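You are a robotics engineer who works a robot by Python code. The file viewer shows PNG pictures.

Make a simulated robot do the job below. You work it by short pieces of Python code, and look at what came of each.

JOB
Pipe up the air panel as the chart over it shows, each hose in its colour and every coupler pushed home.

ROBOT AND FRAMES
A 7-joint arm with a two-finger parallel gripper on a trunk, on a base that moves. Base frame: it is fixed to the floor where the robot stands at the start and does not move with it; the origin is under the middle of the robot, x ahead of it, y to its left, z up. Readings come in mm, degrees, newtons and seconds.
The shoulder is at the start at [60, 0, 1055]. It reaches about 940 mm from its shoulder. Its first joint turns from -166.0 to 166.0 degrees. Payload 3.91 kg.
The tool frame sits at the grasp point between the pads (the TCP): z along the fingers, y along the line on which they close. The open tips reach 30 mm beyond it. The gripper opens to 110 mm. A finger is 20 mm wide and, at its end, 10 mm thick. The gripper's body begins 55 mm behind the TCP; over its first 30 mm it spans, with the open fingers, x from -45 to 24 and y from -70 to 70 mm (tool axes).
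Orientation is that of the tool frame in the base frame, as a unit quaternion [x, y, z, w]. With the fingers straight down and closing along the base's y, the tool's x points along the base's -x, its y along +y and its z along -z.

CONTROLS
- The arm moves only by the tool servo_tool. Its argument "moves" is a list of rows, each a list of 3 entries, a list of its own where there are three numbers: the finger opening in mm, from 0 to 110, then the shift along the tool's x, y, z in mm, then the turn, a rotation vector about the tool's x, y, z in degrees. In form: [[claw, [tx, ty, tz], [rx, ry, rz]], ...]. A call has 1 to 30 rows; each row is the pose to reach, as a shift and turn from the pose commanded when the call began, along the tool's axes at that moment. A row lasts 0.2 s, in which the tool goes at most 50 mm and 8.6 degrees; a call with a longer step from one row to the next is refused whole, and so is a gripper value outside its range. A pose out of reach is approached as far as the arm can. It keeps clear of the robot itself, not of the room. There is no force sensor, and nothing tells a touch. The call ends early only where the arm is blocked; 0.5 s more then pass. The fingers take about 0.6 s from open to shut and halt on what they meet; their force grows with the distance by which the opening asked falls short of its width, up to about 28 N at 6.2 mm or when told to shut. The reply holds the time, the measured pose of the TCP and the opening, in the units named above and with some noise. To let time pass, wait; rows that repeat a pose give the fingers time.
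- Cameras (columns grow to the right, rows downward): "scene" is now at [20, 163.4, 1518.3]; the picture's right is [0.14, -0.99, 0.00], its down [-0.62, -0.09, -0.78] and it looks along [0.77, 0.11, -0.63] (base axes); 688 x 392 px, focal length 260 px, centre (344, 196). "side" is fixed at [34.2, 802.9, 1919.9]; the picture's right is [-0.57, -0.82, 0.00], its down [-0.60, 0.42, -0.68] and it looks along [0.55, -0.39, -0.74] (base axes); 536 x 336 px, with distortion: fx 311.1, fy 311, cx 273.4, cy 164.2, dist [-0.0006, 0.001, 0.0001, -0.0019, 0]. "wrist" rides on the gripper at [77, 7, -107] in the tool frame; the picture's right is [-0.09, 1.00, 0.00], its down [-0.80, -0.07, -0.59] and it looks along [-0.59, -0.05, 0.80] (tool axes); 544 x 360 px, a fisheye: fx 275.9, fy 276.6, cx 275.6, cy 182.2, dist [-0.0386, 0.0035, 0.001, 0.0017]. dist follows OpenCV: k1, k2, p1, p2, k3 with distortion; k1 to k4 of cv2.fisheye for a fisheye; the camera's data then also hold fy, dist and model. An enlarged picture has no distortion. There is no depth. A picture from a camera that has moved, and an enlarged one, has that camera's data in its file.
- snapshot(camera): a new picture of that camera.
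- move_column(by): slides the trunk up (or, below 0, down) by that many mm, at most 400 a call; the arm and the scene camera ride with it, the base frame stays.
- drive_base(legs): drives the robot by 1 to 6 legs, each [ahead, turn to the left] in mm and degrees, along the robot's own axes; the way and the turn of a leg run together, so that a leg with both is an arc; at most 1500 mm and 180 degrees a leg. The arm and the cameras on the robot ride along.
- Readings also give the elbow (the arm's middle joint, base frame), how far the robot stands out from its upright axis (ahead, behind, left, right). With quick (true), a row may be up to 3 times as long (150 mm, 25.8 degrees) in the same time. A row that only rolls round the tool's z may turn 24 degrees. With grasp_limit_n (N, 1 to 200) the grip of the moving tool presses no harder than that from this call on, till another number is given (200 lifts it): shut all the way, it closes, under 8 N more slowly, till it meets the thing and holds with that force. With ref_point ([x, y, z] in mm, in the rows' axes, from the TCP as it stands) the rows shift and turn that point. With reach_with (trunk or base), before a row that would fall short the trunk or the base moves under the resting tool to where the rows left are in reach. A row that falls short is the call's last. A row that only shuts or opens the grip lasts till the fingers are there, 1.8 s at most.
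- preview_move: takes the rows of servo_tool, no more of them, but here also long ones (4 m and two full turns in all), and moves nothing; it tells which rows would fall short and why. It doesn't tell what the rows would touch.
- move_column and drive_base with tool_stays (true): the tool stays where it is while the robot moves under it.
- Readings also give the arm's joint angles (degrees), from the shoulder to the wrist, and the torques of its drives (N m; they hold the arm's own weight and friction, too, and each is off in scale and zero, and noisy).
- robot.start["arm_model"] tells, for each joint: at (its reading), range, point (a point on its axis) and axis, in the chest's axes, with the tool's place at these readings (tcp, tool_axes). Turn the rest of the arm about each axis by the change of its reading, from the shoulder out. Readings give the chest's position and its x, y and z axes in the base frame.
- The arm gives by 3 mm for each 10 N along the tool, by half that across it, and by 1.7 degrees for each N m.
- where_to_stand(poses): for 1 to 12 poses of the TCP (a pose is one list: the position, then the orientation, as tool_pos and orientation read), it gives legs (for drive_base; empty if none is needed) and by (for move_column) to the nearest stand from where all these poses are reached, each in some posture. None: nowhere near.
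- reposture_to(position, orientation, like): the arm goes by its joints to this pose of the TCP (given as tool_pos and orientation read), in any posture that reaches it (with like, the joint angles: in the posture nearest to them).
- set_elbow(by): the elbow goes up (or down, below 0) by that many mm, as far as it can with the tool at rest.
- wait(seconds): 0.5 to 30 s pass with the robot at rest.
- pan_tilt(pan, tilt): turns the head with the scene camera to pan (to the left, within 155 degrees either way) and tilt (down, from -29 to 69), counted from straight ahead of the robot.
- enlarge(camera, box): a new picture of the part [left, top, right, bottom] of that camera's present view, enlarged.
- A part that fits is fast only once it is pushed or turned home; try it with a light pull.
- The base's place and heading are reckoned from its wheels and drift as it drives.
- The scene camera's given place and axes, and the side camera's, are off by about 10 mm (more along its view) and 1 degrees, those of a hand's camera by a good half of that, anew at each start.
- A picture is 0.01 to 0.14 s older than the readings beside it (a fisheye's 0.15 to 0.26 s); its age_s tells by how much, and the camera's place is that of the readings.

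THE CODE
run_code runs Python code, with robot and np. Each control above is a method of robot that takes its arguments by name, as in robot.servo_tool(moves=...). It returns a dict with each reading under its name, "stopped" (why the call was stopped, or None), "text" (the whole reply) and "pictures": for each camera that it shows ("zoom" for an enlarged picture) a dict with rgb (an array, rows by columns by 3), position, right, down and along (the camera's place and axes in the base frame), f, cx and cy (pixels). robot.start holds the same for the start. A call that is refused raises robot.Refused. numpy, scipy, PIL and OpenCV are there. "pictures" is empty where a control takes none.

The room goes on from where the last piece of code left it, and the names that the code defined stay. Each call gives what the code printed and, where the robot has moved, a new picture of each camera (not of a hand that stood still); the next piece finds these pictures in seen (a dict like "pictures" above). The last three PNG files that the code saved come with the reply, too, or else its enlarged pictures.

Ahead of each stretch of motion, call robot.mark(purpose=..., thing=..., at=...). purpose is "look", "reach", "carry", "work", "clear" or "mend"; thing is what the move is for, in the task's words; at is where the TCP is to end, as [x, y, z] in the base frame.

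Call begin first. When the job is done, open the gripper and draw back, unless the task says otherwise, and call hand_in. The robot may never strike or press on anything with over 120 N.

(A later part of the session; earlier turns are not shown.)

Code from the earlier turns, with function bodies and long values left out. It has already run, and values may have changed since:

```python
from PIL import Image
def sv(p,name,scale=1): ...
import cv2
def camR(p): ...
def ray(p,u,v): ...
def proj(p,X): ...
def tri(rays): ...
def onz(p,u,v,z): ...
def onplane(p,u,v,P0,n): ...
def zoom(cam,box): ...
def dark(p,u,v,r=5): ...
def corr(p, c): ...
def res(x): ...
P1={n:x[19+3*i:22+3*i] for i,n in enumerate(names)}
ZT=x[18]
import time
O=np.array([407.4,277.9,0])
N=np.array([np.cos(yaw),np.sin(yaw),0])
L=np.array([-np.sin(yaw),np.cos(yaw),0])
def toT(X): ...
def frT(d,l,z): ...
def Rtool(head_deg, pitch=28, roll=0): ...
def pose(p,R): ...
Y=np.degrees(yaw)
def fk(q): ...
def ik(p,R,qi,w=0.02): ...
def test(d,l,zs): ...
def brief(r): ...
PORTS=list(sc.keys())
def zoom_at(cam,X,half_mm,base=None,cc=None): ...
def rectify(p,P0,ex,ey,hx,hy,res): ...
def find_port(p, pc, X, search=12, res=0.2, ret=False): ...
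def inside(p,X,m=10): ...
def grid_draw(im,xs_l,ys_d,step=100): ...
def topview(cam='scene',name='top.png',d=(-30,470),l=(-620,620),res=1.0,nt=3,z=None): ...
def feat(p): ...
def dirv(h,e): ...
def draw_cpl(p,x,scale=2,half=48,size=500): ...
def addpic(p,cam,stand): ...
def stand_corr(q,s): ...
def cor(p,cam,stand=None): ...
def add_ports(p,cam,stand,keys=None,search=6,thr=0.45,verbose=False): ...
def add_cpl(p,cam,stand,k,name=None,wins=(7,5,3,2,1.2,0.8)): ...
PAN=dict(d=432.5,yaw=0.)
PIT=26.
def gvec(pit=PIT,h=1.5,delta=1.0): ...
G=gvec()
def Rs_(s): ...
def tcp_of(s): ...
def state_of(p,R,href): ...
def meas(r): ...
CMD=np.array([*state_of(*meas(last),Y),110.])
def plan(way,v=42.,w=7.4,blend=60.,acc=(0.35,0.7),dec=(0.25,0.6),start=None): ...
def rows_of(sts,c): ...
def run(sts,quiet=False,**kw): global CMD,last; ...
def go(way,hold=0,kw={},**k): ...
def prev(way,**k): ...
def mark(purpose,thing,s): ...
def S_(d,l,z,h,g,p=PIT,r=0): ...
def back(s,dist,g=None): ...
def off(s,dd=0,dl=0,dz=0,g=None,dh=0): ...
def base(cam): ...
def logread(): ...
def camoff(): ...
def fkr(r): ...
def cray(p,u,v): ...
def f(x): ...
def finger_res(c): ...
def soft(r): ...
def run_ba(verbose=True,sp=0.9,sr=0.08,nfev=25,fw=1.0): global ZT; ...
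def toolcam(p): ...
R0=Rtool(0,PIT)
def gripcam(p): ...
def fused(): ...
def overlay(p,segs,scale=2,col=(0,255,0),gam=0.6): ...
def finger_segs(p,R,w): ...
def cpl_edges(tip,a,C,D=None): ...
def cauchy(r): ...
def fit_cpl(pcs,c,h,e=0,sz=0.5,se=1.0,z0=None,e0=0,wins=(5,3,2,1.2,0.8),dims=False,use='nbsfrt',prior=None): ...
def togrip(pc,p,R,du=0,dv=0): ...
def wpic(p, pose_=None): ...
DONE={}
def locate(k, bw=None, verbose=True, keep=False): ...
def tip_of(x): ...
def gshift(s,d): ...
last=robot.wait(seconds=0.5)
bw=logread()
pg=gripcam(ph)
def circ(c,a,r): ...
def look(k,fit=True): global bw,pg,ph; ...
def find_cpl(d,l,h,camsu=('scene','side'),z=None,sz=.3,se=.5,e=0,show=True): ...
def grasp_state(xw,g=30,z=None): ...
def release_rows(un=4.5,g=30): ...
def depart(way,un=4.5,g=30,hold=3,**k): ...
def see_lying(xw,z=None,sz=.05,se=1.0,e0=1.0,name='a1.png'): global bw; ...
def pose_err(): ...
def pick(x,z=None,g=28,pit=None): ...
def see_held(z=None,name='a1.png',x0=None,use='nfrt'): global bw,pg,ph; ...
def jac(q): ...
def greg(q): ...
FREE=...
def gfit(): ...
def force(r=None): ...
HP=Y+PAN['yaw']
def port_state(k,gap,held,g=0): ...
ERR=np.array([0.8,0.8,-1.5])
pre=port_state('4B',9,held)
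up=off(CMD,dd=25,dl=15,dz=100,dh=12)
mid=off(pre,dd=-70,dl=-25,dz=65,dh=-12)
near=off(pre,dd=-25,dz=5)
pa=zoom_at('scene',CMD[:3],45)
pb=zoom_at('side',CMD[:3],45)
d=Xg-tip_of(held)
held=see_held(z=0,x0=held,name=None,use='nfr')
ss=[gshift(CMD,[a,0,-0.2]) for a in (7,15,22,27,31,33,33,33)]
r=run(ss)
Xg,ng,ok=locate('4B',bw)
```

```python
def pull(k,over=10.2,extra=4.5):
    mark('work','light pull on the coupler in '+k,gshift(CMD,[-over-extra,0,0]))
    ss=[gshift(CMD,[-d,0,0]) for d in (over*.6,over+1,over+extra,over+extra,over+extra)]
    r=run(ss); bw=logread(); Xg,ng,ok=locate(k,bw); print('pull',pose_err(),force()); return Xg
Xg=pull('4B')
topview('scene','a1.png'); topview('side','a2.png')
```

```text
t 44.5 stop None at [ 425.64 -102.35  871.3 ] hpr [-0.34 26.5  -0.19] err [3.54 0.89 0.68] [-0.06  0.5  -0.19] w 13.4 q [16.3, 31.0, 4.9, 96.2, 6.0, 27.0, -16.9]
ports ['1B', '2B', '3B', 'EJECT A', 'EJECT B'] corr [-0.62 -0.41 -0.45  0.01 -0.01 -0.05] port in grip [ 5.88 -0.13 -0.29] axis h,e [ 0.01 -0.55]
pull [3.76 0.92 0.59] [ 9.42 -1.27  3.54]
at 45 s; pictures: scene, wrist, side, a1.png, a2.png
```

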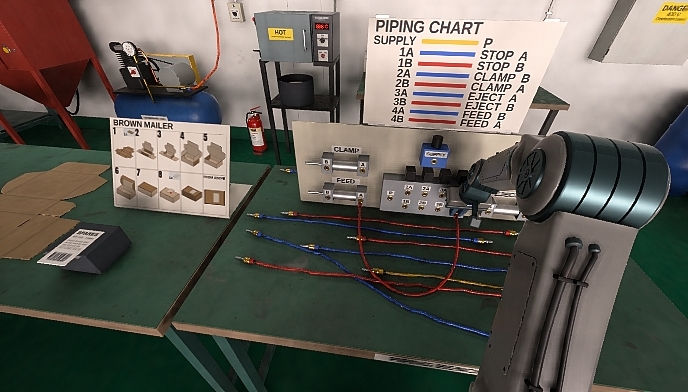

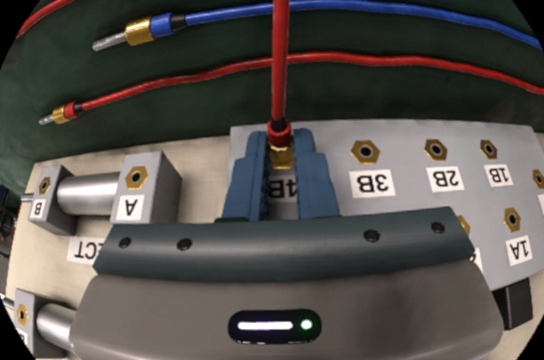

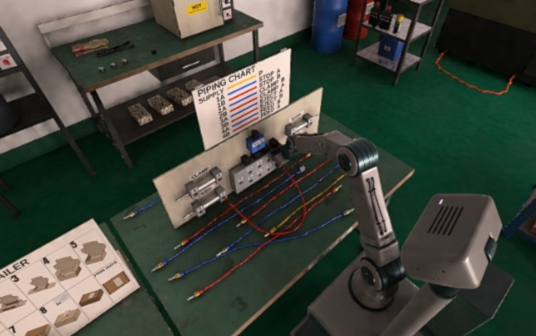

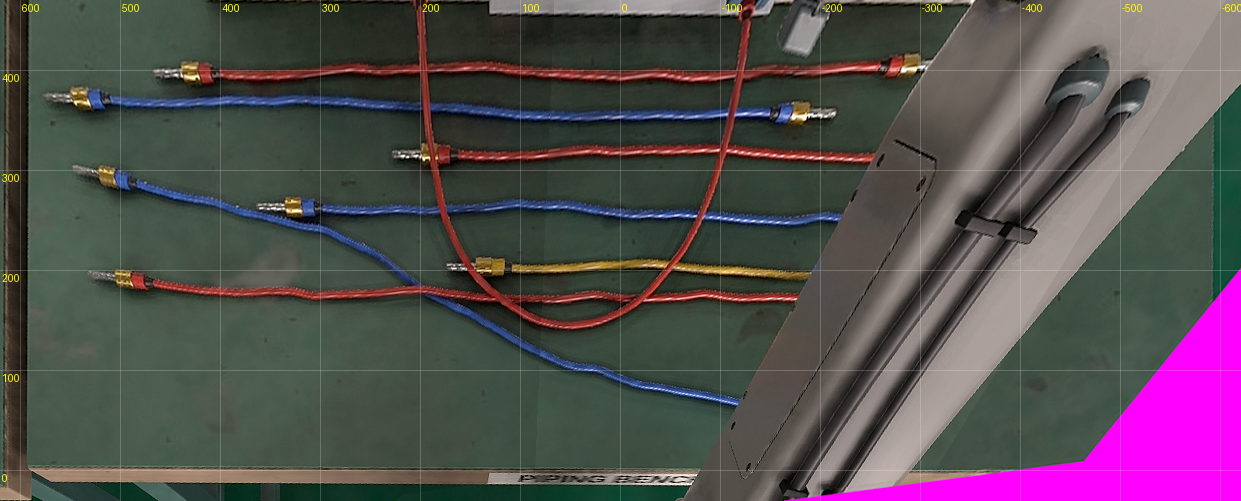

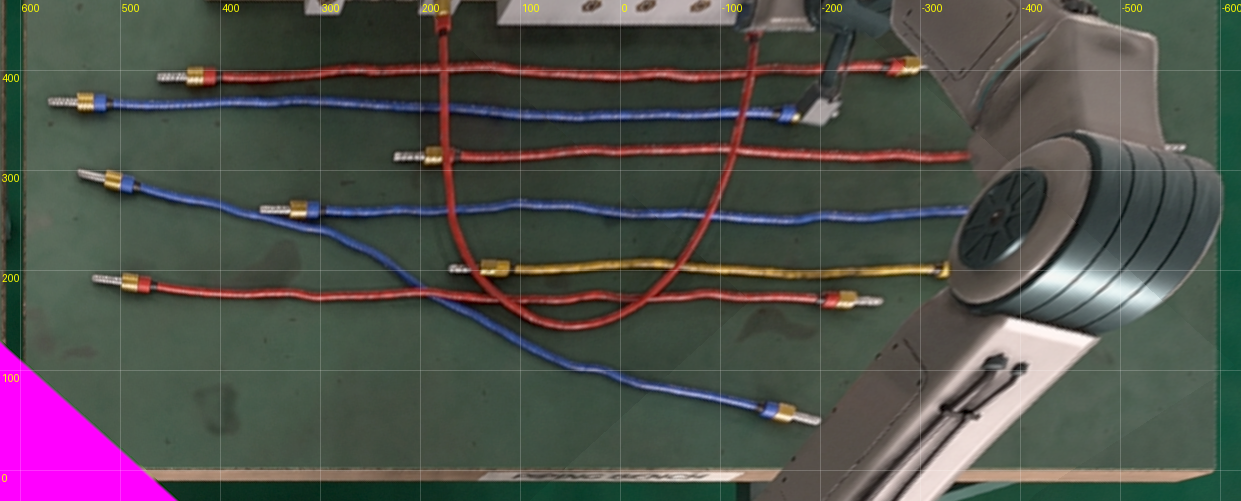

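```python
DONE['4B']='red'
def set_pitch(p):
    global PIT,G,R0,CMD
    t=tcp_of(CMD); R=Rs_(CMD); PIT=float(p); G=gvec(PIT); R0=Rtool(0,PIT); CMD[:3]=t+R@G
def boxpts(x,y,z,n=5): 
    g=np.stack(np.meshgrid(np.linspace(*x,n),np.linspace(*y,2*n),np.linspace(*z,n)),-1).reshape(-1,3); return g
th=np.linspace(0,2*np.pi,24,endpoint=False); rs=np.random.RandomState(0).randn(200,3); rs/=np.linalg.norm(rs,axis=1)[:,None]
HULL={'body':boxpts((-25,25),(-70,70),(-112,-55)),'bulge':boxpts((-46,-24),(-25,25),(-112,-55)),'flange':np.array([[50*np.cos(t),50*np.sin(t),z] for t in th for z in (-112,-135,-160,-180)]),'cam':boxpts((55,100),(-14,28),(-132,-85)),'wrist':rs*75+[0,0,-205]}
def obstacles():
    z=ZT+1; o={'panel':((476,492),(-425,425),(z,z+302)),'chart':((470,495),(-230,230),(z+300,z+600)),'manifold':((432,476),(-133,140),(z+18,z+138)),'coils':((436,476),(-118,70),(z+138,z+175)),'supply':((432,476),(-38,38),(z+205,z+300))}
    for k in PORTS:
        d,l,h=toT(P1[k])
        if k[0] in 'CFSE' and k!='SUPPLY':
            o['blk'+k]=((d,476),(l-19,l+19),(h-22,h+38))
            if k[-1]=='B': o['rod'+k]=((448,460),tuple(sorted((l,l+np.sign(l)*78))),(h+2,h+14)); o['barrel'+k]=((435,476),tuple(sorted((l,l-np.sign(l)*110))),(h-10,h+28))
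        if k in DONE: o['cpl'+k]=((d-38,d),(l-7.5,l+7.5),(h-7.5,h+7.5))
    return o
def clearance(sts,show=4,skip=()):
    res={}; ob=obstacles()
    for i,s in enumerate(sts):
        t,R=tcp_of(s),Rs_(s); w=max(s[6],13.4)/2; H=dict(HULL); H['finger']=np.vstack([boxpts((-10,10),(sg*w,sg*(w+(10 if k else 17))),((8,30) if k else (-55,8)),4) for sg in (-1,1) for k in (0,1)])
        for hn,P in H.items():
            W=t+P@R.T-O; T=np.stack([W@N,W@L,W[:,2]],1)
            for on,b in ob.items():
                if on in skip: continue
                b=np.array(b); dd=np.maximum(b[:,0]-T,T-b[:,1]); d=(np.linalg.norm(np.maximum(dd,0),axis=1)+np.minimum(dd.max(1),0)).min()
                if d<res.get((hn,on),(1e9,))[0]: res[(hn,on)]=(round(float(d),1),i)
    print('clear',sorted([(v,k) for k,v in res.items()])[:show],'of',len(sts))
xw=find_cpl(392,432,90)
rr=release_rows(3.8); a=back(rr[-1],50); ta=(tcp_of(a),Rs_(a))
for p_,ro in ((26,0),(12,-6),(12,0)):
    set_pitch(p_); s=grasp_state(xw,26); s[5]=ro; print(p_,ro); clearance([s]); clearance([port_state('CLAMP A',-30,np.array([2,0,0,0,0.]))])
set_pitch(26)
```

```text
coupler [394.83 429.19 825.5 ] h 90.1 e 0.2 q 0.72
26 0
clear [((-17.3, 0), ('wrist', 'blkCLAMP B')), ((-13.8, 0), ('wrist', 'barrelCLAMP B')), ((-7.1, 0), ('flange', 'blkCLAMP B')), ((-1.4, 0), ('body', 'rodFEED B'))] of 1
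clear [((2.9, 0), ('finger', 'blkCLAMP A')), ((5.2, 0), ('finger', 'barrelCLAMP B')), ((46.2, 0), ('finger', 'panel')), ((51.1, 0), ('bulge', 'panel'))] of 1
12 -6
clear [((6.0, 0), ('wrist', 'blkCLAMP B')), ((12.9, 0), ('wrist', 'rodCLAMP B')), ((14.2, 0), ('body', 'rodFEED B')), ((19.2, 0), ('body', 'panel'))] of 1
clear [((2.9, 0), ('finger', 'blkCLAMP A')), ((5.2, 0), ('finger', 'barrelCLAMP B')), ((24.3, 0), ('wrist', 'chart')), ((28.7, 0), ('bulge', 'panel'))] of 1
12 0
clear [((-1.3, 0), ('wrist', 'blkCLAMP B')), ((-0.7, 0), ('wrist', 'rodCLAMP B')), ((3.1, 0), ('flange', 'rodCLAMP B')), ((7.3, 0), ('body', 'rodFEED B'))] of 1
clear [((2.9, 0), ('finger', 'blkCLAMP A')), ((5.2, 0), ('finger', 'barrelCLAMP B')), ((24.3, 0), ('wrist', 'chart')), ((28.7, 0), ('bulge', 'panel'))] of 1
at 45 s; pictures: a1.png
```

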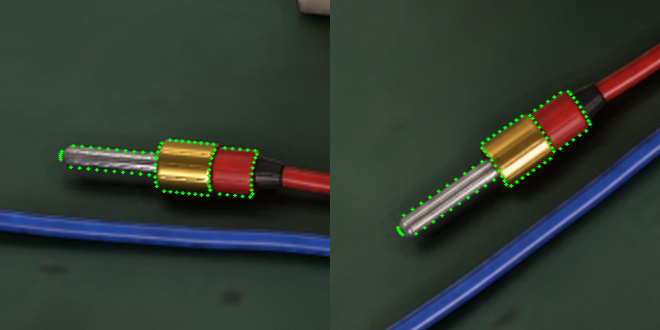

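```python
def conv(s,Gold): 
    s=np.array(s,float); s[:3]+=Rs_(s)@(G-Gold); return s
rr=release_rows(3.8); a=back(rr[-1],50); Gold=G.copy(); set_pitch(10); rr=[conv(s,Gold) for s in rr]; a=conv(a,Gold)
GT=np.array([2.5,0,-1.0])
tgt=grasp_state(xw,23); tgt[5]=-7
pre=back(tgt,40,24); ab=back(tgt,110,26); ab[:3]+=-25*N
sts=plan([a,off(a,dd=-60,dz=70,dl=40,dh=8),ab,pre],start=rr[-1],blend=[25,70,50])
clearance(list(sts[3:])+[tgt],6)
mark('reach','rear red hose, left coupler',tgt)
r=run(rr+list(sts)+[pre]*3); FREE.append((r['joint angles'],r['joint torques']))
x=see_lying(xw); print(pose_err())
pb=zoom_at('side',CMD[:3]+[0,0,120],220); sv(pb,'a2.png',1.3)
```

```text
clear [((3.5, 15), ('body', 'rodCLAMP B')), ((13.1, 16), ('wrist', 'blkCLAMP B')), ((17.6, 16), ('wrist', 'rodCLAMP B')), ((18.0, 16), ('body', 'rodFEED B')), ((20.1, 10), ('body', 'blkCLAMP B')), ((20.7, 16), ('body', 'panel'))] of 17
t 49.5 stop None at [390.67 419.84 864.47] hpr [90.03  9.84 -6.81] err [ 0.61  0.11 -2.33] [-0.11 -0.16  0.19] w 23.9 q [-21.8, 54.6, 24.5, 54.0, -17.5, 63.4, -49.4]
seen [394.43 429.9  826.7 ] h 90.8 e 0.1 q 0.87 shift [-0.4   0.71  1.2 ]
[ 0.78 -0.   -2.65]
at 49 s; pictures: scene, wrist, side, a1.png, a2.png
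```

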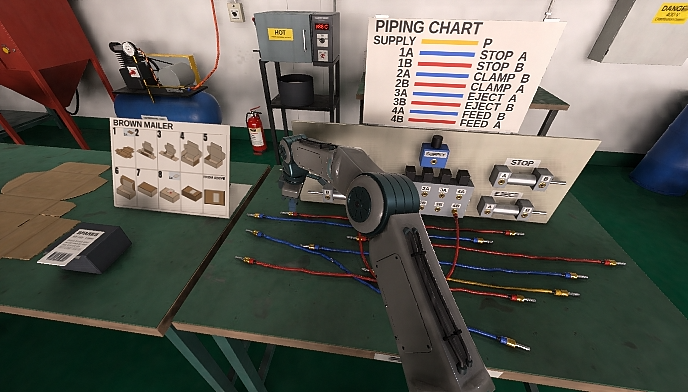

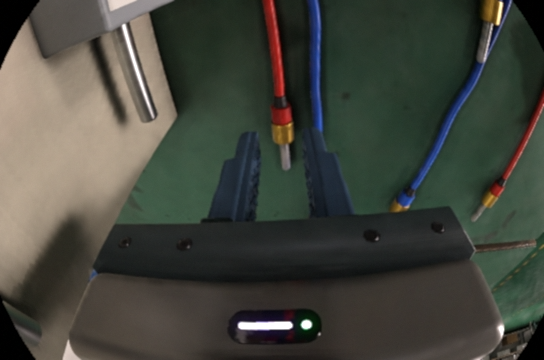

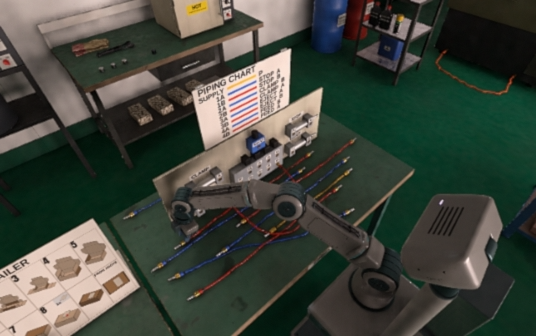

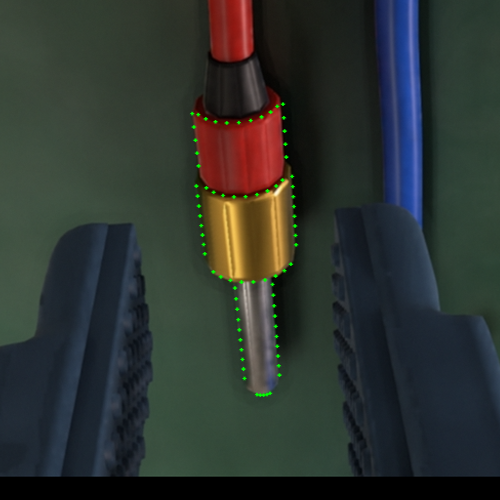

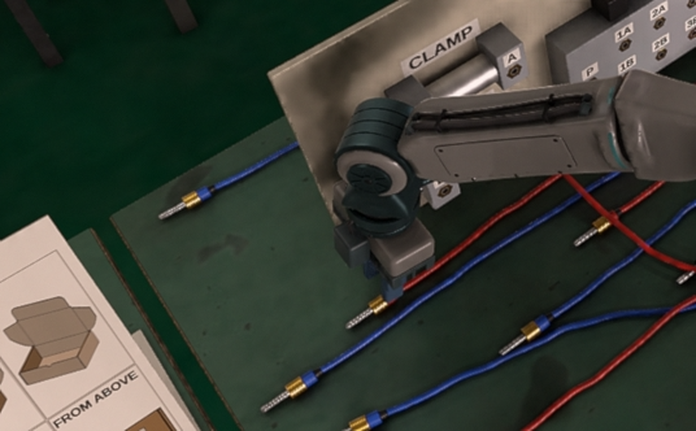

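```python
ZC=827.5
x=see_lying(xw)
def pick(x,z=None,g=28):
    s=np.array([*x[:3],x[3],PIT,CMD[5],g],float); s[2]=ZC if z is None else z
    t=gshift(s,-GT); t[:3]-=pose_err()*[.8,.8,.6]
    c=t.copy(); c[6]=0
    r=run(list(plan([t],v=22))+[t,c,c,c]); return r
r=pick(x,g=23); held=see_held(); print(pose_err(),force())
pb=zoom_at('side',CMD[:3],40); sv(pb,'a2.png',1.3)
```

```text
seen [394.33 429.26 827.5 ] h 90.7 e -0.0 q 0.88 shift [-0.5   0.07  2.  ]
t 51.3 stop None at [393.98 426.42 830.38] hpr [90.5   9.88 -6.94] err [ 0.36 -0.42  0.3 ] [-0.16 -0.12  0.06] w 13.4 q [-22.5, 57.7, 24.0, 53.6, -18.1, 60.6, -49.6]
held [ 2.67  0.01 -3.34 -0.29 -0.57] 0.98 tip [38.66 -0.17 -3.7 ]
[0.62 0.1  0.76] [ 0.82 -0.98  5.82]
at 51 s; pictures: scene, wrist, side, a1.png, a2.png
```

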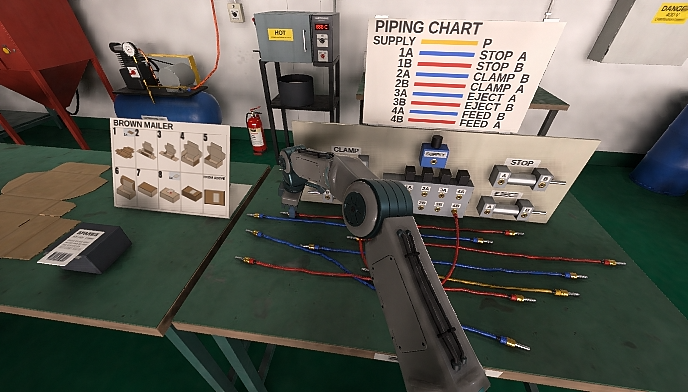

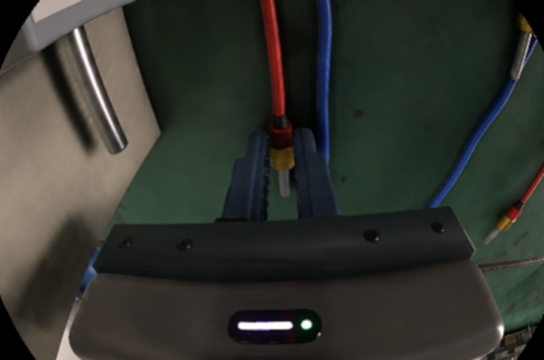

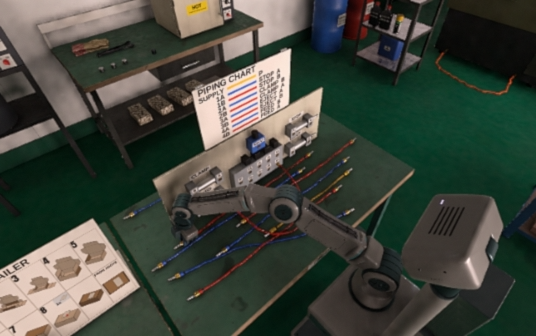

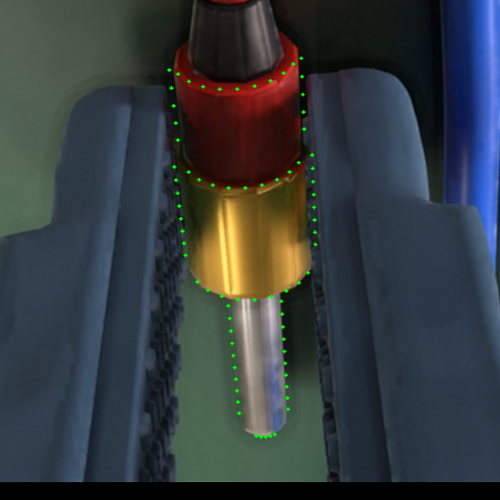

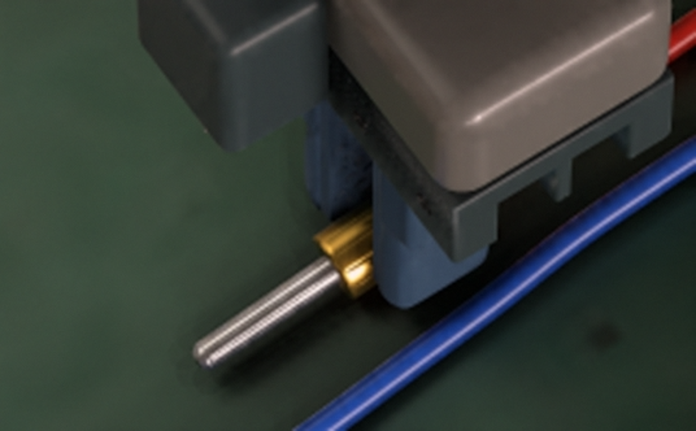

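```python
p,R=fused(); ps_c=cor(pb,'side')
xs_,q=fit_cpl([ps_c],np.array([*x[:2],ZC]),x[3],sz=.01,se=.1,use='nft'); print('side',toT(xs_[:3]),q)
Image.fromarray(overlay(ps_c,finger_segs(p,R,13.4),2)).save('a1.png')
sg_=togrip(ps_c,p,R,0,0)
xx,q=fit_cpl([pg,sg_],held[:3],0,sz=20,se=3,use=['nfrt','nft']); print(xx,q)
```

```text
side [393.89 430.56 827.5 ] 0.9529411764705882
[ 3.55  0.05 -4.31 -0.36 -0.39] 0.9386503067484663
at 51 s; pictures: a1.png
```

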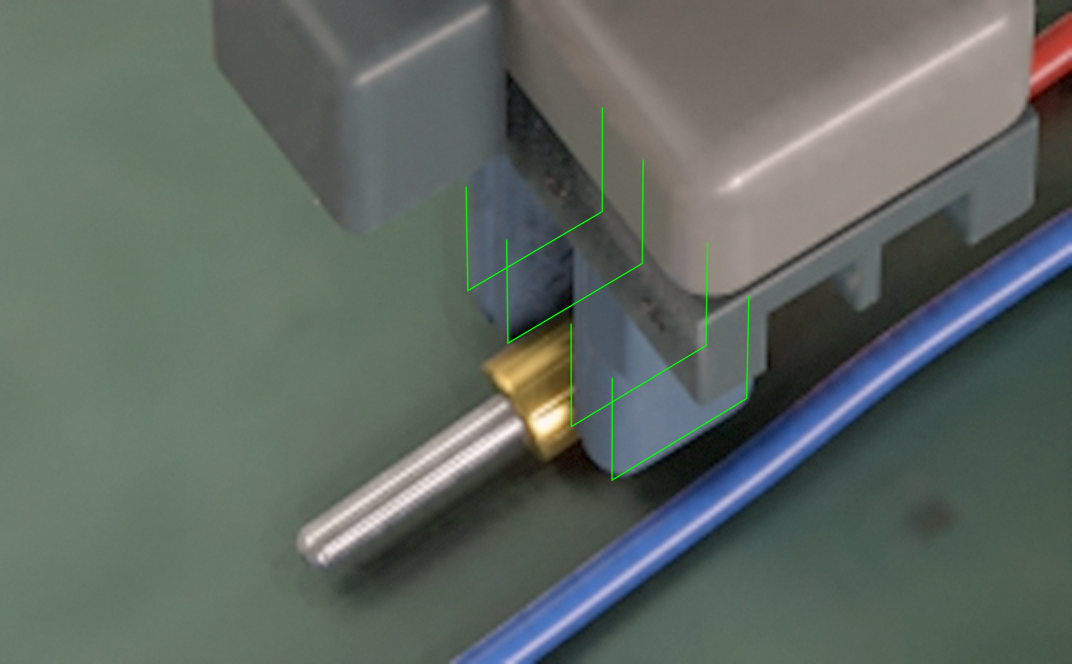

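```python
s=gshift(CMD,[0.5,0,-3.6]); s[6]=19; o=CMD.copy(); o[6]=19; c=s.copy(); c[6]=0
mark('mend','deeper grip on the red coupler',s)
r=run([o,s,s,c,c,c]); ZC=827.0; held=see_held(); print(pose_err(),force())
pb=zoom_at('side',CMD[:3],40); p,R=fused(); sg_=togrip(cor(pb,'side'),p,R,0,0)
xx,q=fit_cpl([pg,sg_],held[:3],0,sz=20,se=3,use=['nfrt','nft']); print(xx,q)
Image.fromarray(overlay(cor(pb,'side'),finger_segs(p,R,13.4),1.3)).save('a2.png')
```

```text
t 53.1 stop None at [394.1  426.71 827.38] hpr [90.59  9.88 -6.95] err [ 0.05 -0.64  0.88] [-0.08 -0.12  0.05] w 13.5 q [-22.4, 57.7, 24.0, 54.1, -18.1, 60.0, -49.6]
held [ 2.84  0.04 -0.84  0.63 -0.6 ] 0.93 tip [38.84  0.44 -1.22]
[-0.4  -0.52  1.33] [ 0.15 -0.77  5.35]
[ 3.52 -0.01 -1.52  0.7  -0.47] 0.9386503067484663
at 53 s; pictures: scene, wrist, side, a1.png, a2.png
```

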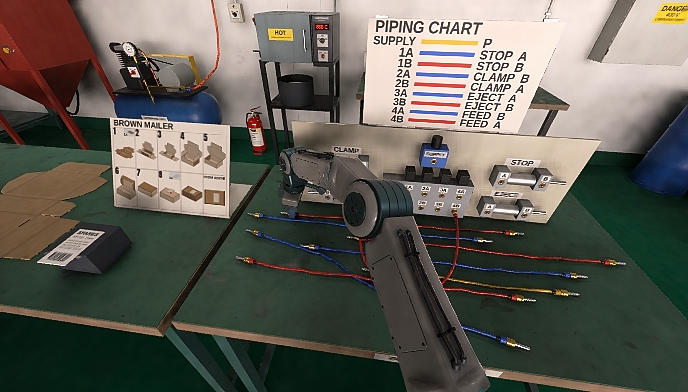

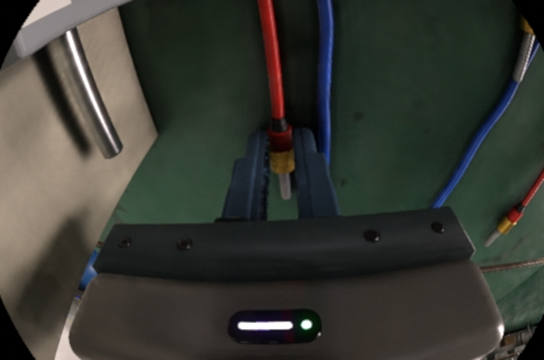

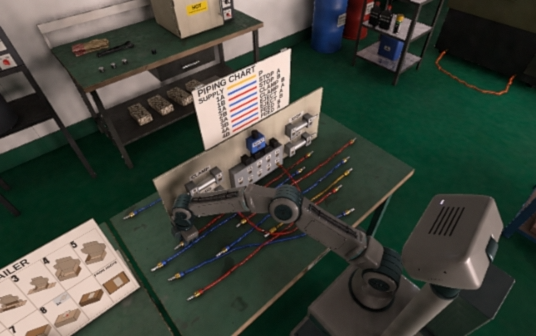

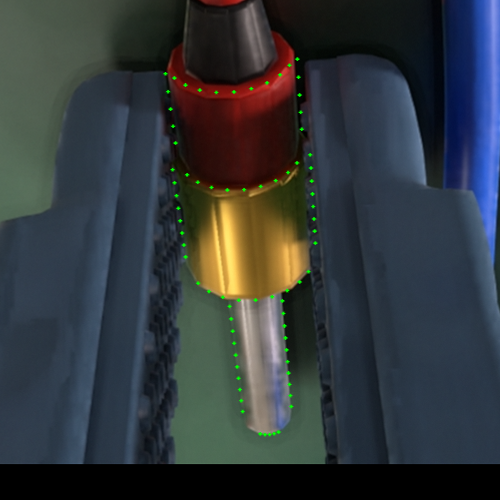

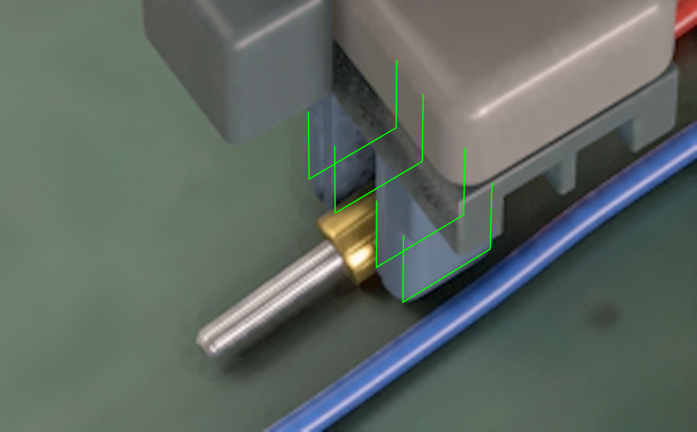

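```python
held=np.array([3.2,0,-1.2,0.3,-0.5])
class Rod:
    def __init__(s,pts,Lg=150.,mu=.6,mc=250.,n=28,Lh=640.):
        # pts: polyline (table frame, z above table) from held coupler's rear to the far coupler's rear; weights per mm of hose = 1
        s.l=Lh/n; s.n=n; s.EI=Lg**3; s.mu=mu
        pts=np.array(pts,float); cs=np.r_[0,np.cumsum(np.linalg.norm(np.diff(pts,axis=0),axis=1))]; t=np.linspace(0,cs[-1],n+1)
        X=np.stack([np.interp(t,cs,pts[:,k]) for k in range(3)],1); e=X[-1]-X[-2]; e0=X[0]-X[1]
        s.X=np.vstack([X[0]+e0,X,X[-1]+e,X[-1]+2*e,X[-1]+3*e]); m=len(s.X); s.m=m
        s.w=np.full(m,s.l); s.w[-3:]=[mc*.6,mc*.3,mc*.1]; s.r=np.full(m,3.3); s.r[-3]=7.3
        D=np.zeros((m-2,m)); k=np.ones(m-2); k[-2:]=30
        for i in range(m-2): D[i,i:i+3]=[1,-2,1]
        s.B=np.kron(D.T@(k[:,None]*D)*s.EI/s.l**3,np.eye(3)); s.Nf=s.w.copy()
    def step(s,fix,it=14,wall=True):
        X0=s.X.copy(); X=s.X.copy(); m=s.m; ks=4000.; kc=400.
        idx=np.array(list(fix)); X[idx]=np.array([fix[i] for i in idx]); free=np.ones((m,3),bool); free[idx]=False; free=free.ravel()
        for _ in range(it):
            g=(s.B@X.ravel()).reshape(m,3); H=s.B.copy().reshape(m,3,m,3); g[:,2]+=s.w
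            e=np.diff(X,axis=0); ln=np.linalg.norm(e,axis=1); u=e/ln[:,None]; T=ks*(ln-s.l); g[:-1]-=T[:,None]*u; g[1:]+=T[:,None]*u
            uu=u[:,:,None]*u[:,None,:]; K=ks*uu+(np.maximum(T,0)/ln)[:,None,None]*(np.eye(3)-uu); i=np.arange(m-1)
            H[i,:,i,:]+=K; H[i+1,:,i+1,:]+=K; H[i,:,i+1,:]-=K; H[i+1,:,i,:]-=K
            on=(X[:,0]>0)&(np.abs(X[:,1])<600)&(X[:,0]<700)&(X[:,2]>-15); pen=np.where(on,np.maximum(s.r-X[:,2],0),0); Nf=kc*pen; g[:,2]-=Nf; j=np.arange(m); H[j,2,j,2]+=kc*(on&(s.r-X[:,2]>-0.3))
            if wall:
                pw=np.maximum(X[:,0]-np.where(X[:,2]<25,473,432),0)*(np.abs(X[:,1])<420)*(X[:,0]<500); pw[idx]=0; g[:,0]+=100*pw; H[j,0,j,0]+=100*(pw>0)
            s.Nf=.7*s.Nf+.3*np.minimum(Nf,3*s.w+200); d=X-X0; cf=s.mu*s.Nf/np.sqrt(d[:,0]**2+d[:,1]**2+.15**2)
            for k in (0,1): g[:,k]+=cf*d[:,k]; H[j,k,j,k]+=cf
            g+=0.03*d; H=H.reshape(3*m,3*m)+0.2*np.eye(3*m); dx=np.zeros(3*m); dx[free]=-np.linalg.solve(H[np.ix_(free,free)],g.ravel()[free]); dx=dx.reshape(m,3)
            X+=dx*min(1,6/max(np.abs(dx).max(),1e-9))
        s.X=X
    def hold(s,st,other=None,**k):
        a=Rs_(st)@R0.T@[1,0,0]; rear=st[:3]-30*a; f=lambda P:toT(P)-[0,0,819.3]
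        fix={0:f(rear+s.l*a),1:f(rear)}
        if other is not None:
            for j in range(4): fix[s.m-4+j]=f(P1[other]-(37-j*s.l)*N)
        s.step(fix,**k)
    def follow(s,sts,start,other=None,sub=5,keep=None):
        prev_=np.array(start)
        for st in sts:
            for t in np.linspace(0,1,sub+1)[1:]: s.hold(prev_+(st-prev_)*t,other)
            prev_=st
            if keep is not None: keep.append(s.X.copy())
        for _ in range(6): s.hold(prev_,other)
    def tail(s):
        e=s.X[-1]-s.X[-3]; return s.X[-3].round(0),round(float(np.degrees(np.arctan2(e[1],e[0]))))
t0=time.time()
# replay the first hose
s0=S_(116,372,827,83,0); p0=port_state('FEED A',45,np.zeros(5)); hm=port_state('FEED A',-29,np.zeros(5))
pl=list(plan([off(s0,15,-15,110,dh=-10),off(p0,-70,10,70,dh=12),p0],start=s0,blend=70))+[off(p0,25),off(p0,50),hm]
res_={}
for Lg,mu,mc in ((120,.6,250),(160,.6,250),(200,.6,250),(160,.3,250),(160,.6,100),(200,1,400)):
    rod=Rod([(113,342,7),(108,200,4),(125,100,8),(163,-100,4),(155,-205,4),(121,-304,7)],Lg,mu,mc); rod.follow(pl,s0); res_[(Lg,mu,mc)]=rod
    X=rod.X; print(Lg,mu,mc,rod.tail(),'d at l=0,-100',np.interp([0,100],-X[3:,1],X[3:,0]),'z',X[[4,7,10,13],2])
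print(time.time()-t0)
bs_=base('side'); zs=zoom('side',[190,160,330,260]); zc=zoom('scene',[330,185,490,305])
sv(zs,'a1.png',1.3)
```

```text
120 0.6 250 (array([ 117., -321.,    6.]), -95) d at l=0,-100 [151.51 133.05] z [42.78 20.74  6.69  3.17]
160 0.6 250 (array([ 117., -335.,    6.]), -88) d at l=0,-100 [167.3  130.69] z [47.33 29.08 13.84  5.36]
200 0.6 250 (array([ 120., -342.,    6.]), -92) d at l=0,-100 [177.85 144.78] z [50.04 34.47 19.68  9.27]
160 0.3 250 (array([ 118., -338.,    6.]), -92) d at l=0,-100 [174.56 141.57] z [47.17 28.48 13.03  4.88]
160 0.6 100 (array([ 125., -340.,    7.]), -88) d at l=0,-100 [174.28 138.98] z [47.25 28.88 13.6   5.22]
200 1 400 (array([ 116., -330.,    6.]), -87) d at l=0,-100 [160.54 125.05] z [50.19 34.88 20.22  9.7 ]
5.143481016159058
at 53 s; pictures: a1.png
```

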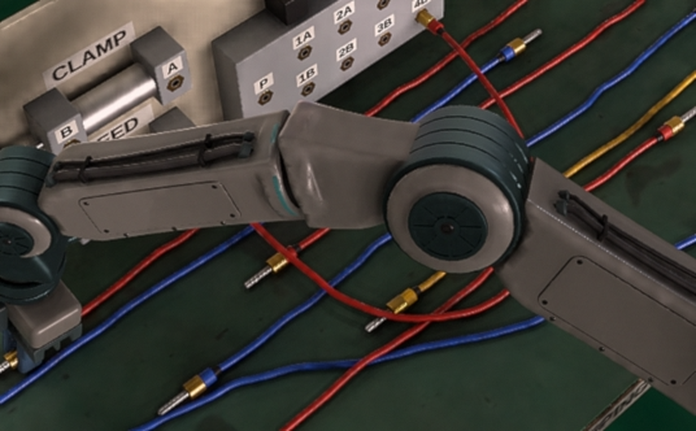

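```python
def toW(X): return np.array([frT(x[0],x[1],x[2]+819.3) for x in X])
def loop(k1,k2,Lg=200,Lh=660):
    a,b=toT(P1[k1])-[37,0,819.3],toT(P1[k2])-[37,0,819.3]; t=np.linspace(0,np.pi,30); 
    pts=np.stack([a[0]-250*np.sin(t)**.7,(a[1]+b[1])/2+(a[1]-b[1])/2*np.cos(t),np.maximum(np.linspace(a[2],b[2],30)*(1-np.sin(t)),8)],1); pts=np.nan_to_num(pts,nan=a[0])
    rod=Rod(pts,Lg,.05,1,Lh=Lh); st=port_state(k1,-29,np.zeros(5))
    for _ in range(25): rod.hold(st,k2)
    return rod
segs=[toW(loop('FEED A','4B',Lg).X[1:-3]) for Lg in (150,200,260)]
for Lg in (150,200,260): print(loop('FEED A','4B',Lg).X[[4,7,10,15]].round(0).tolist())
def multi(p,segs,scale=1.6):
    im=overlay(p,[],scale)
    for s,c in zip(segs,[(0,255,0),(0,255,255),(255,255,255),(255,0,255),(255,255,0)]*3):
        uv=((proj(p,s)+.5)*scale-.5)*16; cv2.polylines(im,[uv.astype(np.int32)],False,c,1,cv2.LINE_AA,4)
    return im
Image.fromarray(multi(cor(zs,'side'),segs)).save('a1.png'); Image.fromarray(multi(cor(zc,'scene'),segs,1.3)).save('a2.png')
```

```text
[[326.0, 197.0, 47.0], [260.0, 184.0, 27.0], [200.0, 151.0, 11.0], [150.0, 49.0, 3.0]]
[[326.0, 196.0, 50.0], [258.0, 184.0, 34.0], [199.0, 151.0, 17.0], [150.0, 49.0, 3.0]]
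[[326.0, 196.0, 52.0], [258.0, 183.0, 37.0], [199.0, 150.0, 20.0], [151.0, 49.0, 3.0]]
at 53 s; pictures: a1.png, a2.png
```

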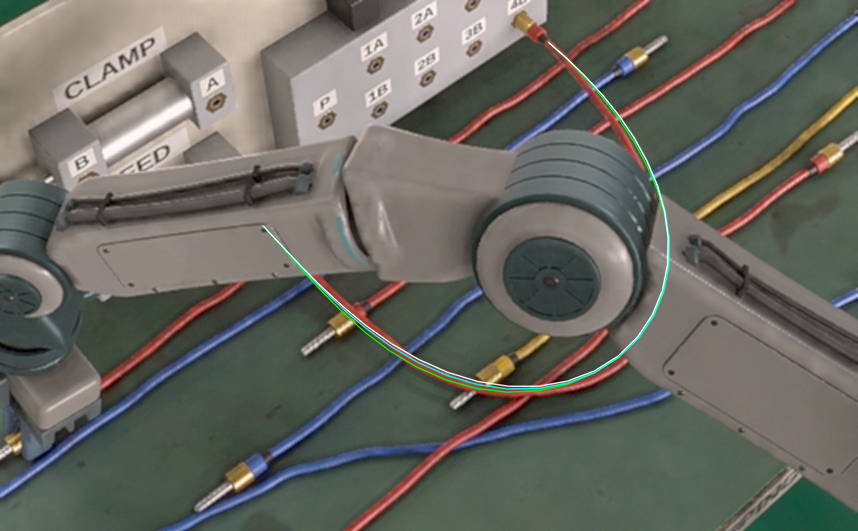

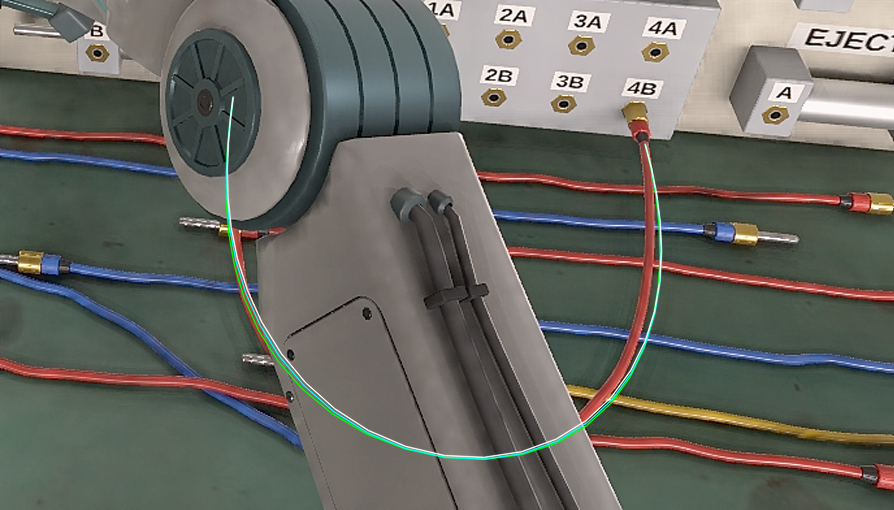

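```python
def simplot(name,hist,extra=(),size=0.6):
    W=int(1400*size); H=int(800*size); im=np.full((H,W,3),255,np.uint8)
    f=lambda X:np.stack([(700-X[:,1])*size,(560-X[:,0])*size],1).astype(np.int32)
    cv2.polylines(im,[f(np.array([[0,600],[0,-600],[700,-600],[700,600]]))],True,(0,0,0)); cv2.polylines(im,[f(np.array([[432,330],[432,-330]])),f(np.array([[476,420],[476,-420]]))],False,(0,0,0))
    for e in extra: cv2.polylines(im,[f(np.array(e))],False,(150,150,150),2)
    for h,c in zip(hist,[(255,0,0),(0,140,0),(0,0,255),(200,0,200),(0,160,160)]):
        for X in h[:-1:3]: cv2.polylines(im,[f(X)],False,tuple(int(200+v*55/255) for v in c),1,cv2.LINE_AA)
    for h,c in zip(hist,[(255,0,0),(0,140,0),(0,0,255),(200,0,200),(0,160,160)]): cv2.polylines(im,[f(h[-1])],False,c,2,cv2.LINE_AA)
    Image.fromarray(im).save(name)
def simulate(pts,way,k,start=None,blend=80,par=(180,.45,200)):
    start=CMD if start is None else start; pre=port_state(k,10,np.zeros(5)); hm=port_state(k,-29,np.zeros(5))
    sts=list(plan(way+[off(pre,-25,0,5),pre],start=start,blend=blend))+[off(pre,20),hm]
    rod=Rod(pts,*par,Lh=660); h=[]; rod.follow(sts,start,keep=h,sub=4); h.append(rod.X.copy()); print(len(sts),'tail',rod.tail()); return h
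LOOPS={'1':loop('FEED A','4B',180).X[1:-3]}
r1pts=[(394,400,7),(400,0,4),(402,-258,7)]
up=S_(340,420,880,80,0,PIT,-4)
A=simulate(r1pts,[up,S_(280,260,1020,20,0,PIT)],'CLAMP A')
B=simulate(r1pts,[up,S_(40,380,950,100,0,PIT),S_(150,260,1080,45,0,PIT)],'CLAMP A')
C=simulate(r1pts,[up,S_(90,330,920,100,0,PIT),S_(20,100,1250,110,0,PIT),S_(200,230,1100,45,0,PIT)],'CLAMP A')
D=simulate(r1pts,[up,S_(90,330,920,100,0,PIT),S_(20,50,1350,100,0,PIT),S_(120,260,1100,60,0,PIT)],'CLAMP A')
simplot('a1.png',[A,B,C,D],LOOPS.values())
```

```text
17 tail (array([ 409., -297.,    7.]), -59)
26 tail (array([ 398., -228.,    7.]), -38)
36 tail (array([ 392., -283.,    7.]), -42)
39 tail (array([ 342., -260.,    7.]), -41)
at 53 s; pictures: a1.png
```

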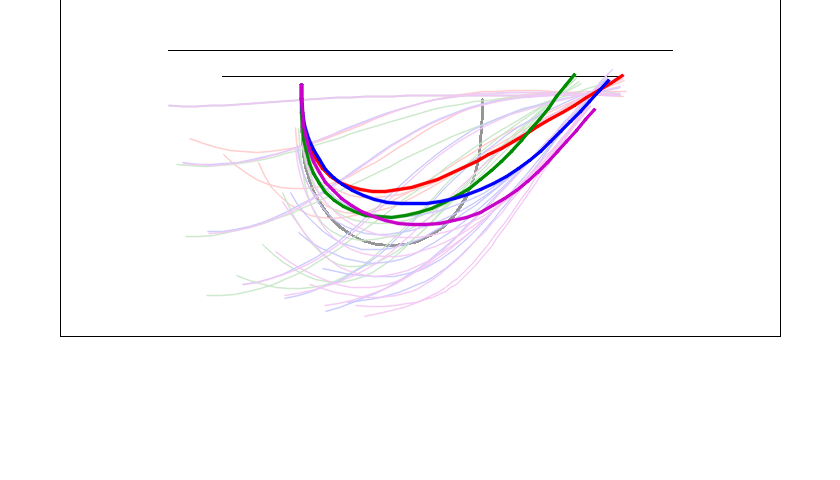

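```python
HS=[]
for top,mid in ((S_(20,30,1390,100,0,PIT),S_(120,260,1120,60,0,PIT)),(S_(0,0,1400,100,0,PIT),S_(100,280,1100,70,0,PIT)),(S_(-20,-40,1400,100,0,PIT),S_(90,260,1100,70,0,PIT)),(S_(-20,-40,1420,100,0,PIT),S_(150,230,1150,50,0,PIT))):
    way=[up,S_(70,300,920,100,0,PIT),top,mid]
    HS.append(simulate(r1pts,way,'CLAMP A',blend=[60,120,40,120,20]))
    for par in ((150,.7,300),(200,.3,120)): simulate(r1pts,way,'CLAMP A',blend=[60,120,40,120,20],par=par)
lying=[[(319,-560),(312,230)],[(257,-424),(259,367)],[(198,-372),(200,176)],[(165,-256),(190,534)],[(46,-194),(120,100),(296,550)],[(353,-212),(367,579)]]
simplot('a1.png',HS,list(LOOPS.values())+lying)
```

```text
42 tail (array([ 302., -254.,    7.]), -44)
42 tail (array([ 322., -233.,    6.]), -35)
42 tail (array([ 228., -309.,    7.]), -73)
44 tail (array([ 288., -261.,    7.]), -47)
44 tail (array([ 313., -234.,    6.]), -34)
44 tail (array([ 215., -316.,    7.]), -76)
45 tail (array([ 269., -272.,    7.]), -52)
45 tail (array([ 299., -242.,    6.]), -34)
45 tail (array([ 192., -327.,    7.]), -82)
43 tail (array([ 258., -262.,    7.]), -52)
43 tail (array([ 289., -233.,    6.]), -35)
43 tail (array([ 178., -311.,    7.]), -81)
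at 53 s; pictures: a1.png
```

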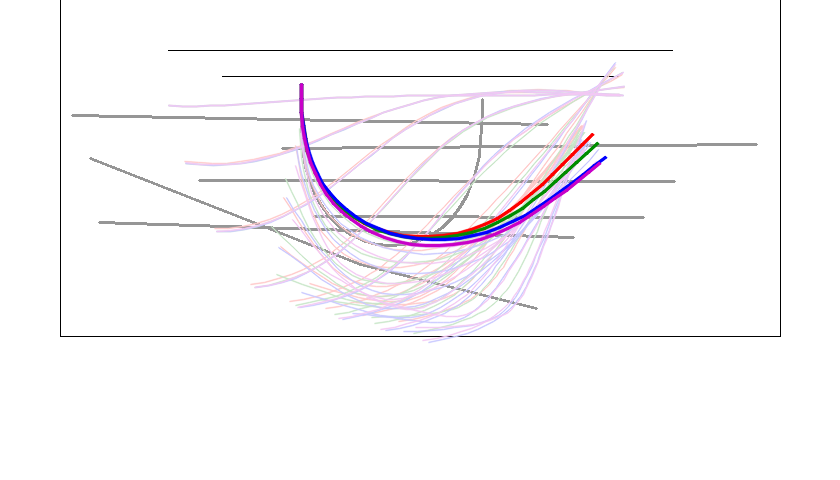

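```python
top=S_(30,70,1320,95,0,PIT); mid=S_(150,250,1110,55,0,PIT); w1_=S_(80,310,920,100,0,PIT)
way=[up,w1_,top,mid]
for par in ((180,.45,200),(150,.7,300),(200,.3,120)): simulate(r1pts,way,'CLAMP A',blend=[60,120,10,120,20],par=par)
sts=plan([off(CMD,-3,0,12),up,w1_,top],blend=[10,60,120]); clearance(sts)
print(robot.preview_move(moves=rows_of(sts[::2],CMD)+rows_of(sts[-1:],CMD))['text'])
mark('carry','red hose, drawn out from under the first loop',top)
r=run(sts)
topview('scene','a1.png'); topview('side','a2.png')
```

```text
38 tail (array([ 341., -263.,    7.]), -42)
38 tail (array([ 354., -252.,    6.]), -37)
38 tail (array([ 280., -309.,    7.]), -67)
clear [((16.7, 0), ('body', 'rodCLAMP B')), ((22.5, 0), ('wrist', 'blkCLAMP B')), ((26.8, 0), ('body', 'panel')), ((29.4, 0), ('wrist', 'rodCLAMP B'))] of 22
would fall short: row 11, 12 (row 11: joint 6 at its end (1 is at the shoulder); short by 18.0 mm and 0.0 degrees; the last pose is in reach with the trunk moved by 50.0 mm; with reach_with the robot looks for a place from which the rows are in reach)
t 58.2 stop None at [  34.54   86.17 1295.11] hpr [95.59  9.96  0.03] err [  4.54  16.17 -24.89] [ 0.59 -0.04  0.03] w 13.5 q [-12.9, -14.1, -4.1, 77.8, 9.9, 115.3, -82.1]
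at 58 s; pictures: scene, wrist, side, a1.png, a2.png
```

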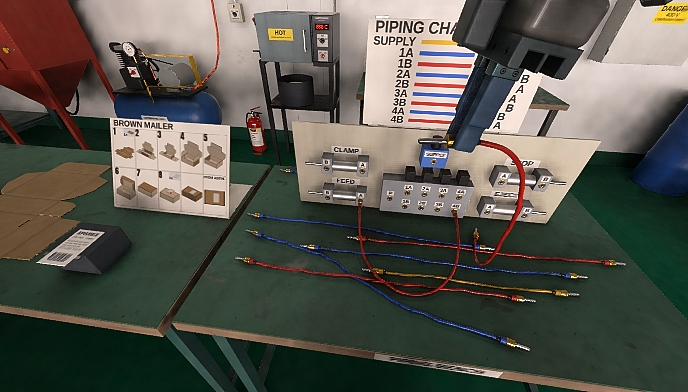

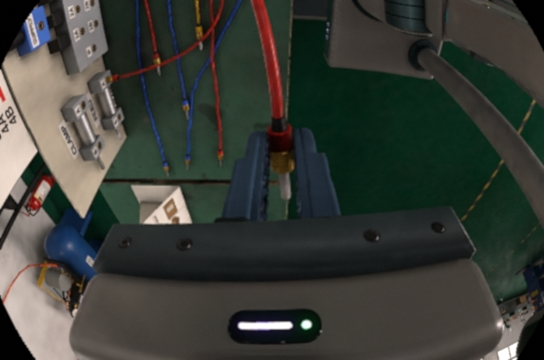

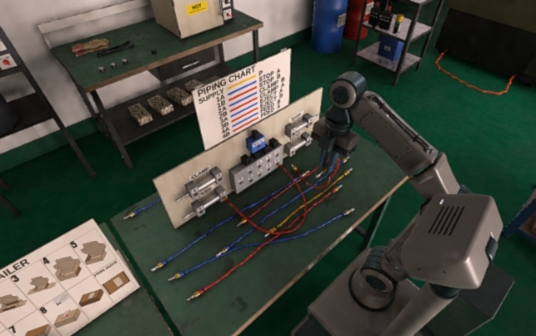

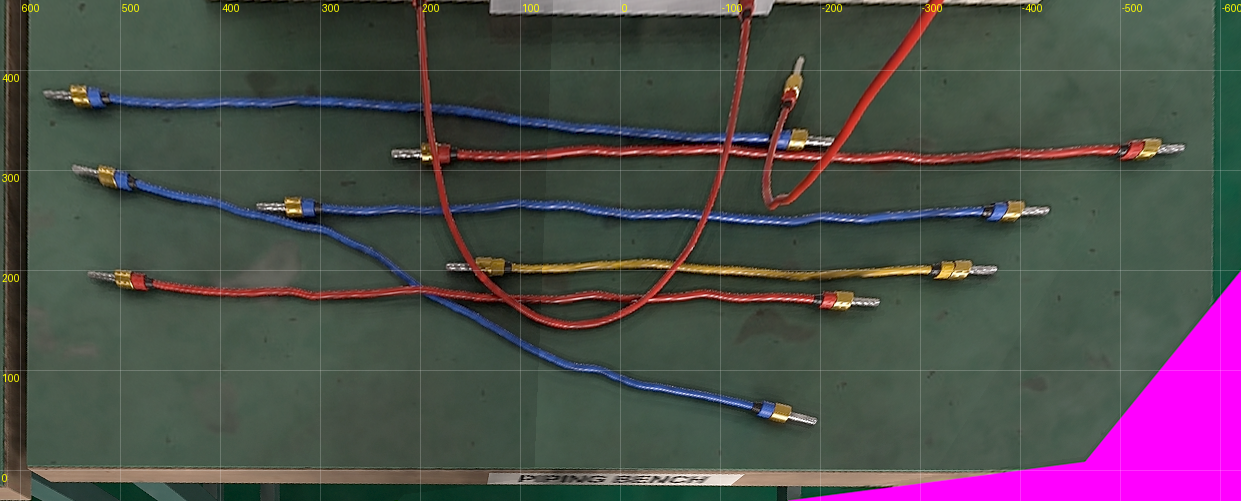

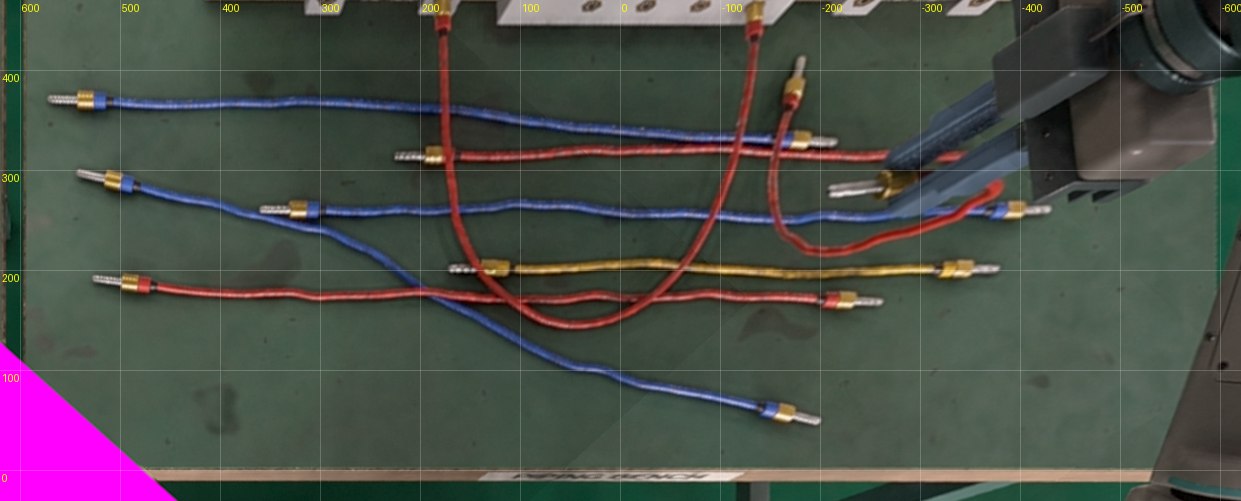

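```python
print(last['text'][:900])
done_sts=list(sts); start1=done_sts[0]
def resync():
    global CMD
    t,R=fused(); CMD[:6]=state_of(t,R,CMD[3]); CMD[:3]-=[.6,.1,-.8]
logread(); resync(); print(toT(CMD[:3]),CMD[3:]-[Y,0,0,0])
import copy
RODS={}
for par in ((180,.45,200),(150,.45,100),(150,.3,60),(130,.3,40),(170,.3,30),(130,.6,100),(150,.2,200)):
    rod=Rod(r1pts,*par,Lh=660); rod.follow([s for s in done_sts if s[2]<1295]+[CMD],start1); RODS[par]=rod; print(par,rod.tail(),rod.X[-1].round(0))
zs=zoom('side',[240,90,400,230]); zc=zoom('scene',[400,120,580,290])
segs=[toW(r_.X[1:]) for r_ in list(RODS.values())[:5]]
Image.fromarray(multi(cor(zs,'side'),segs)).save('a1.png'); Image.fromarray(multi(cor(zc,'scene'),segs,1.5)).save('a2.png')
```

```text
clock: 58.2
tool_pos: [433.2, 357.9, 1320.4]
orientation: [0.778, -0.622, -0.068, -0.054]
gripper_width: 13.5
joint angles: [-12.9, -14.1, -4.1, 77.8, 9.9, 115.3, -82.1]
joint torques: [0.5, -3.42, 1.19, -7.6, 0.21, 0.09, -0.11]
elbow: [154.8, 241.0, 1333.8]
out of reach, approached as far as the arm can: row 21 (row 21: joint 6 at its end (1 is at the shoulder); short by 20.0 mm and 0.0 degrees)
joints allow a turn about the tool's z of: [250.0, -100.0]
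trunk travel left (down, up): [-400.0, 210.0]
robot x, y, heading: [148.0, 255.6, 7.5]
stands out: [357.0, 251.0, 258.0, 258.0]
chest position: [146.2, 257.5, 955.3]
chest axes: [[0.9918, 0.1281, 0.0], [-0.1281, 0.9918, 0.0001], [0.0, -0.0001, 1.0]]
head pan, tilt: [7.8, 39.0]
[  33.65   86.75 1295.72] [95.58  9.99 -0.03  0.  ]
(180, 0.45, 200) (array([ 354., -260.,   14.]), -31) [ 393. -284.    3.]
(150, 0.45, 100) (array([ 342., -226.,    7.]), -32) [ 382. -251.    3.]
(150, 0.3, 60) (array([ 350., -191.,    7.]), -25) [ 393. -211.    3.]
(130, 0.3, 40) (array([ 348., -159.,    7.]), -23) [ 391. -178.    7.]
(170, 0.3, 30) (array([ 349., -217.,   10.]), -25) [ 391. -237.    3.]
(130, 0.6, 100) (array([ 348., -221.,    7.]), -34) [ 387. -247.    3.]
(150, 0.2, 200) (array([ 332., -226.,    7.]), -32) [ 372. -251.    3.]
at 58 s; pictures: a1.png, a2.png
```

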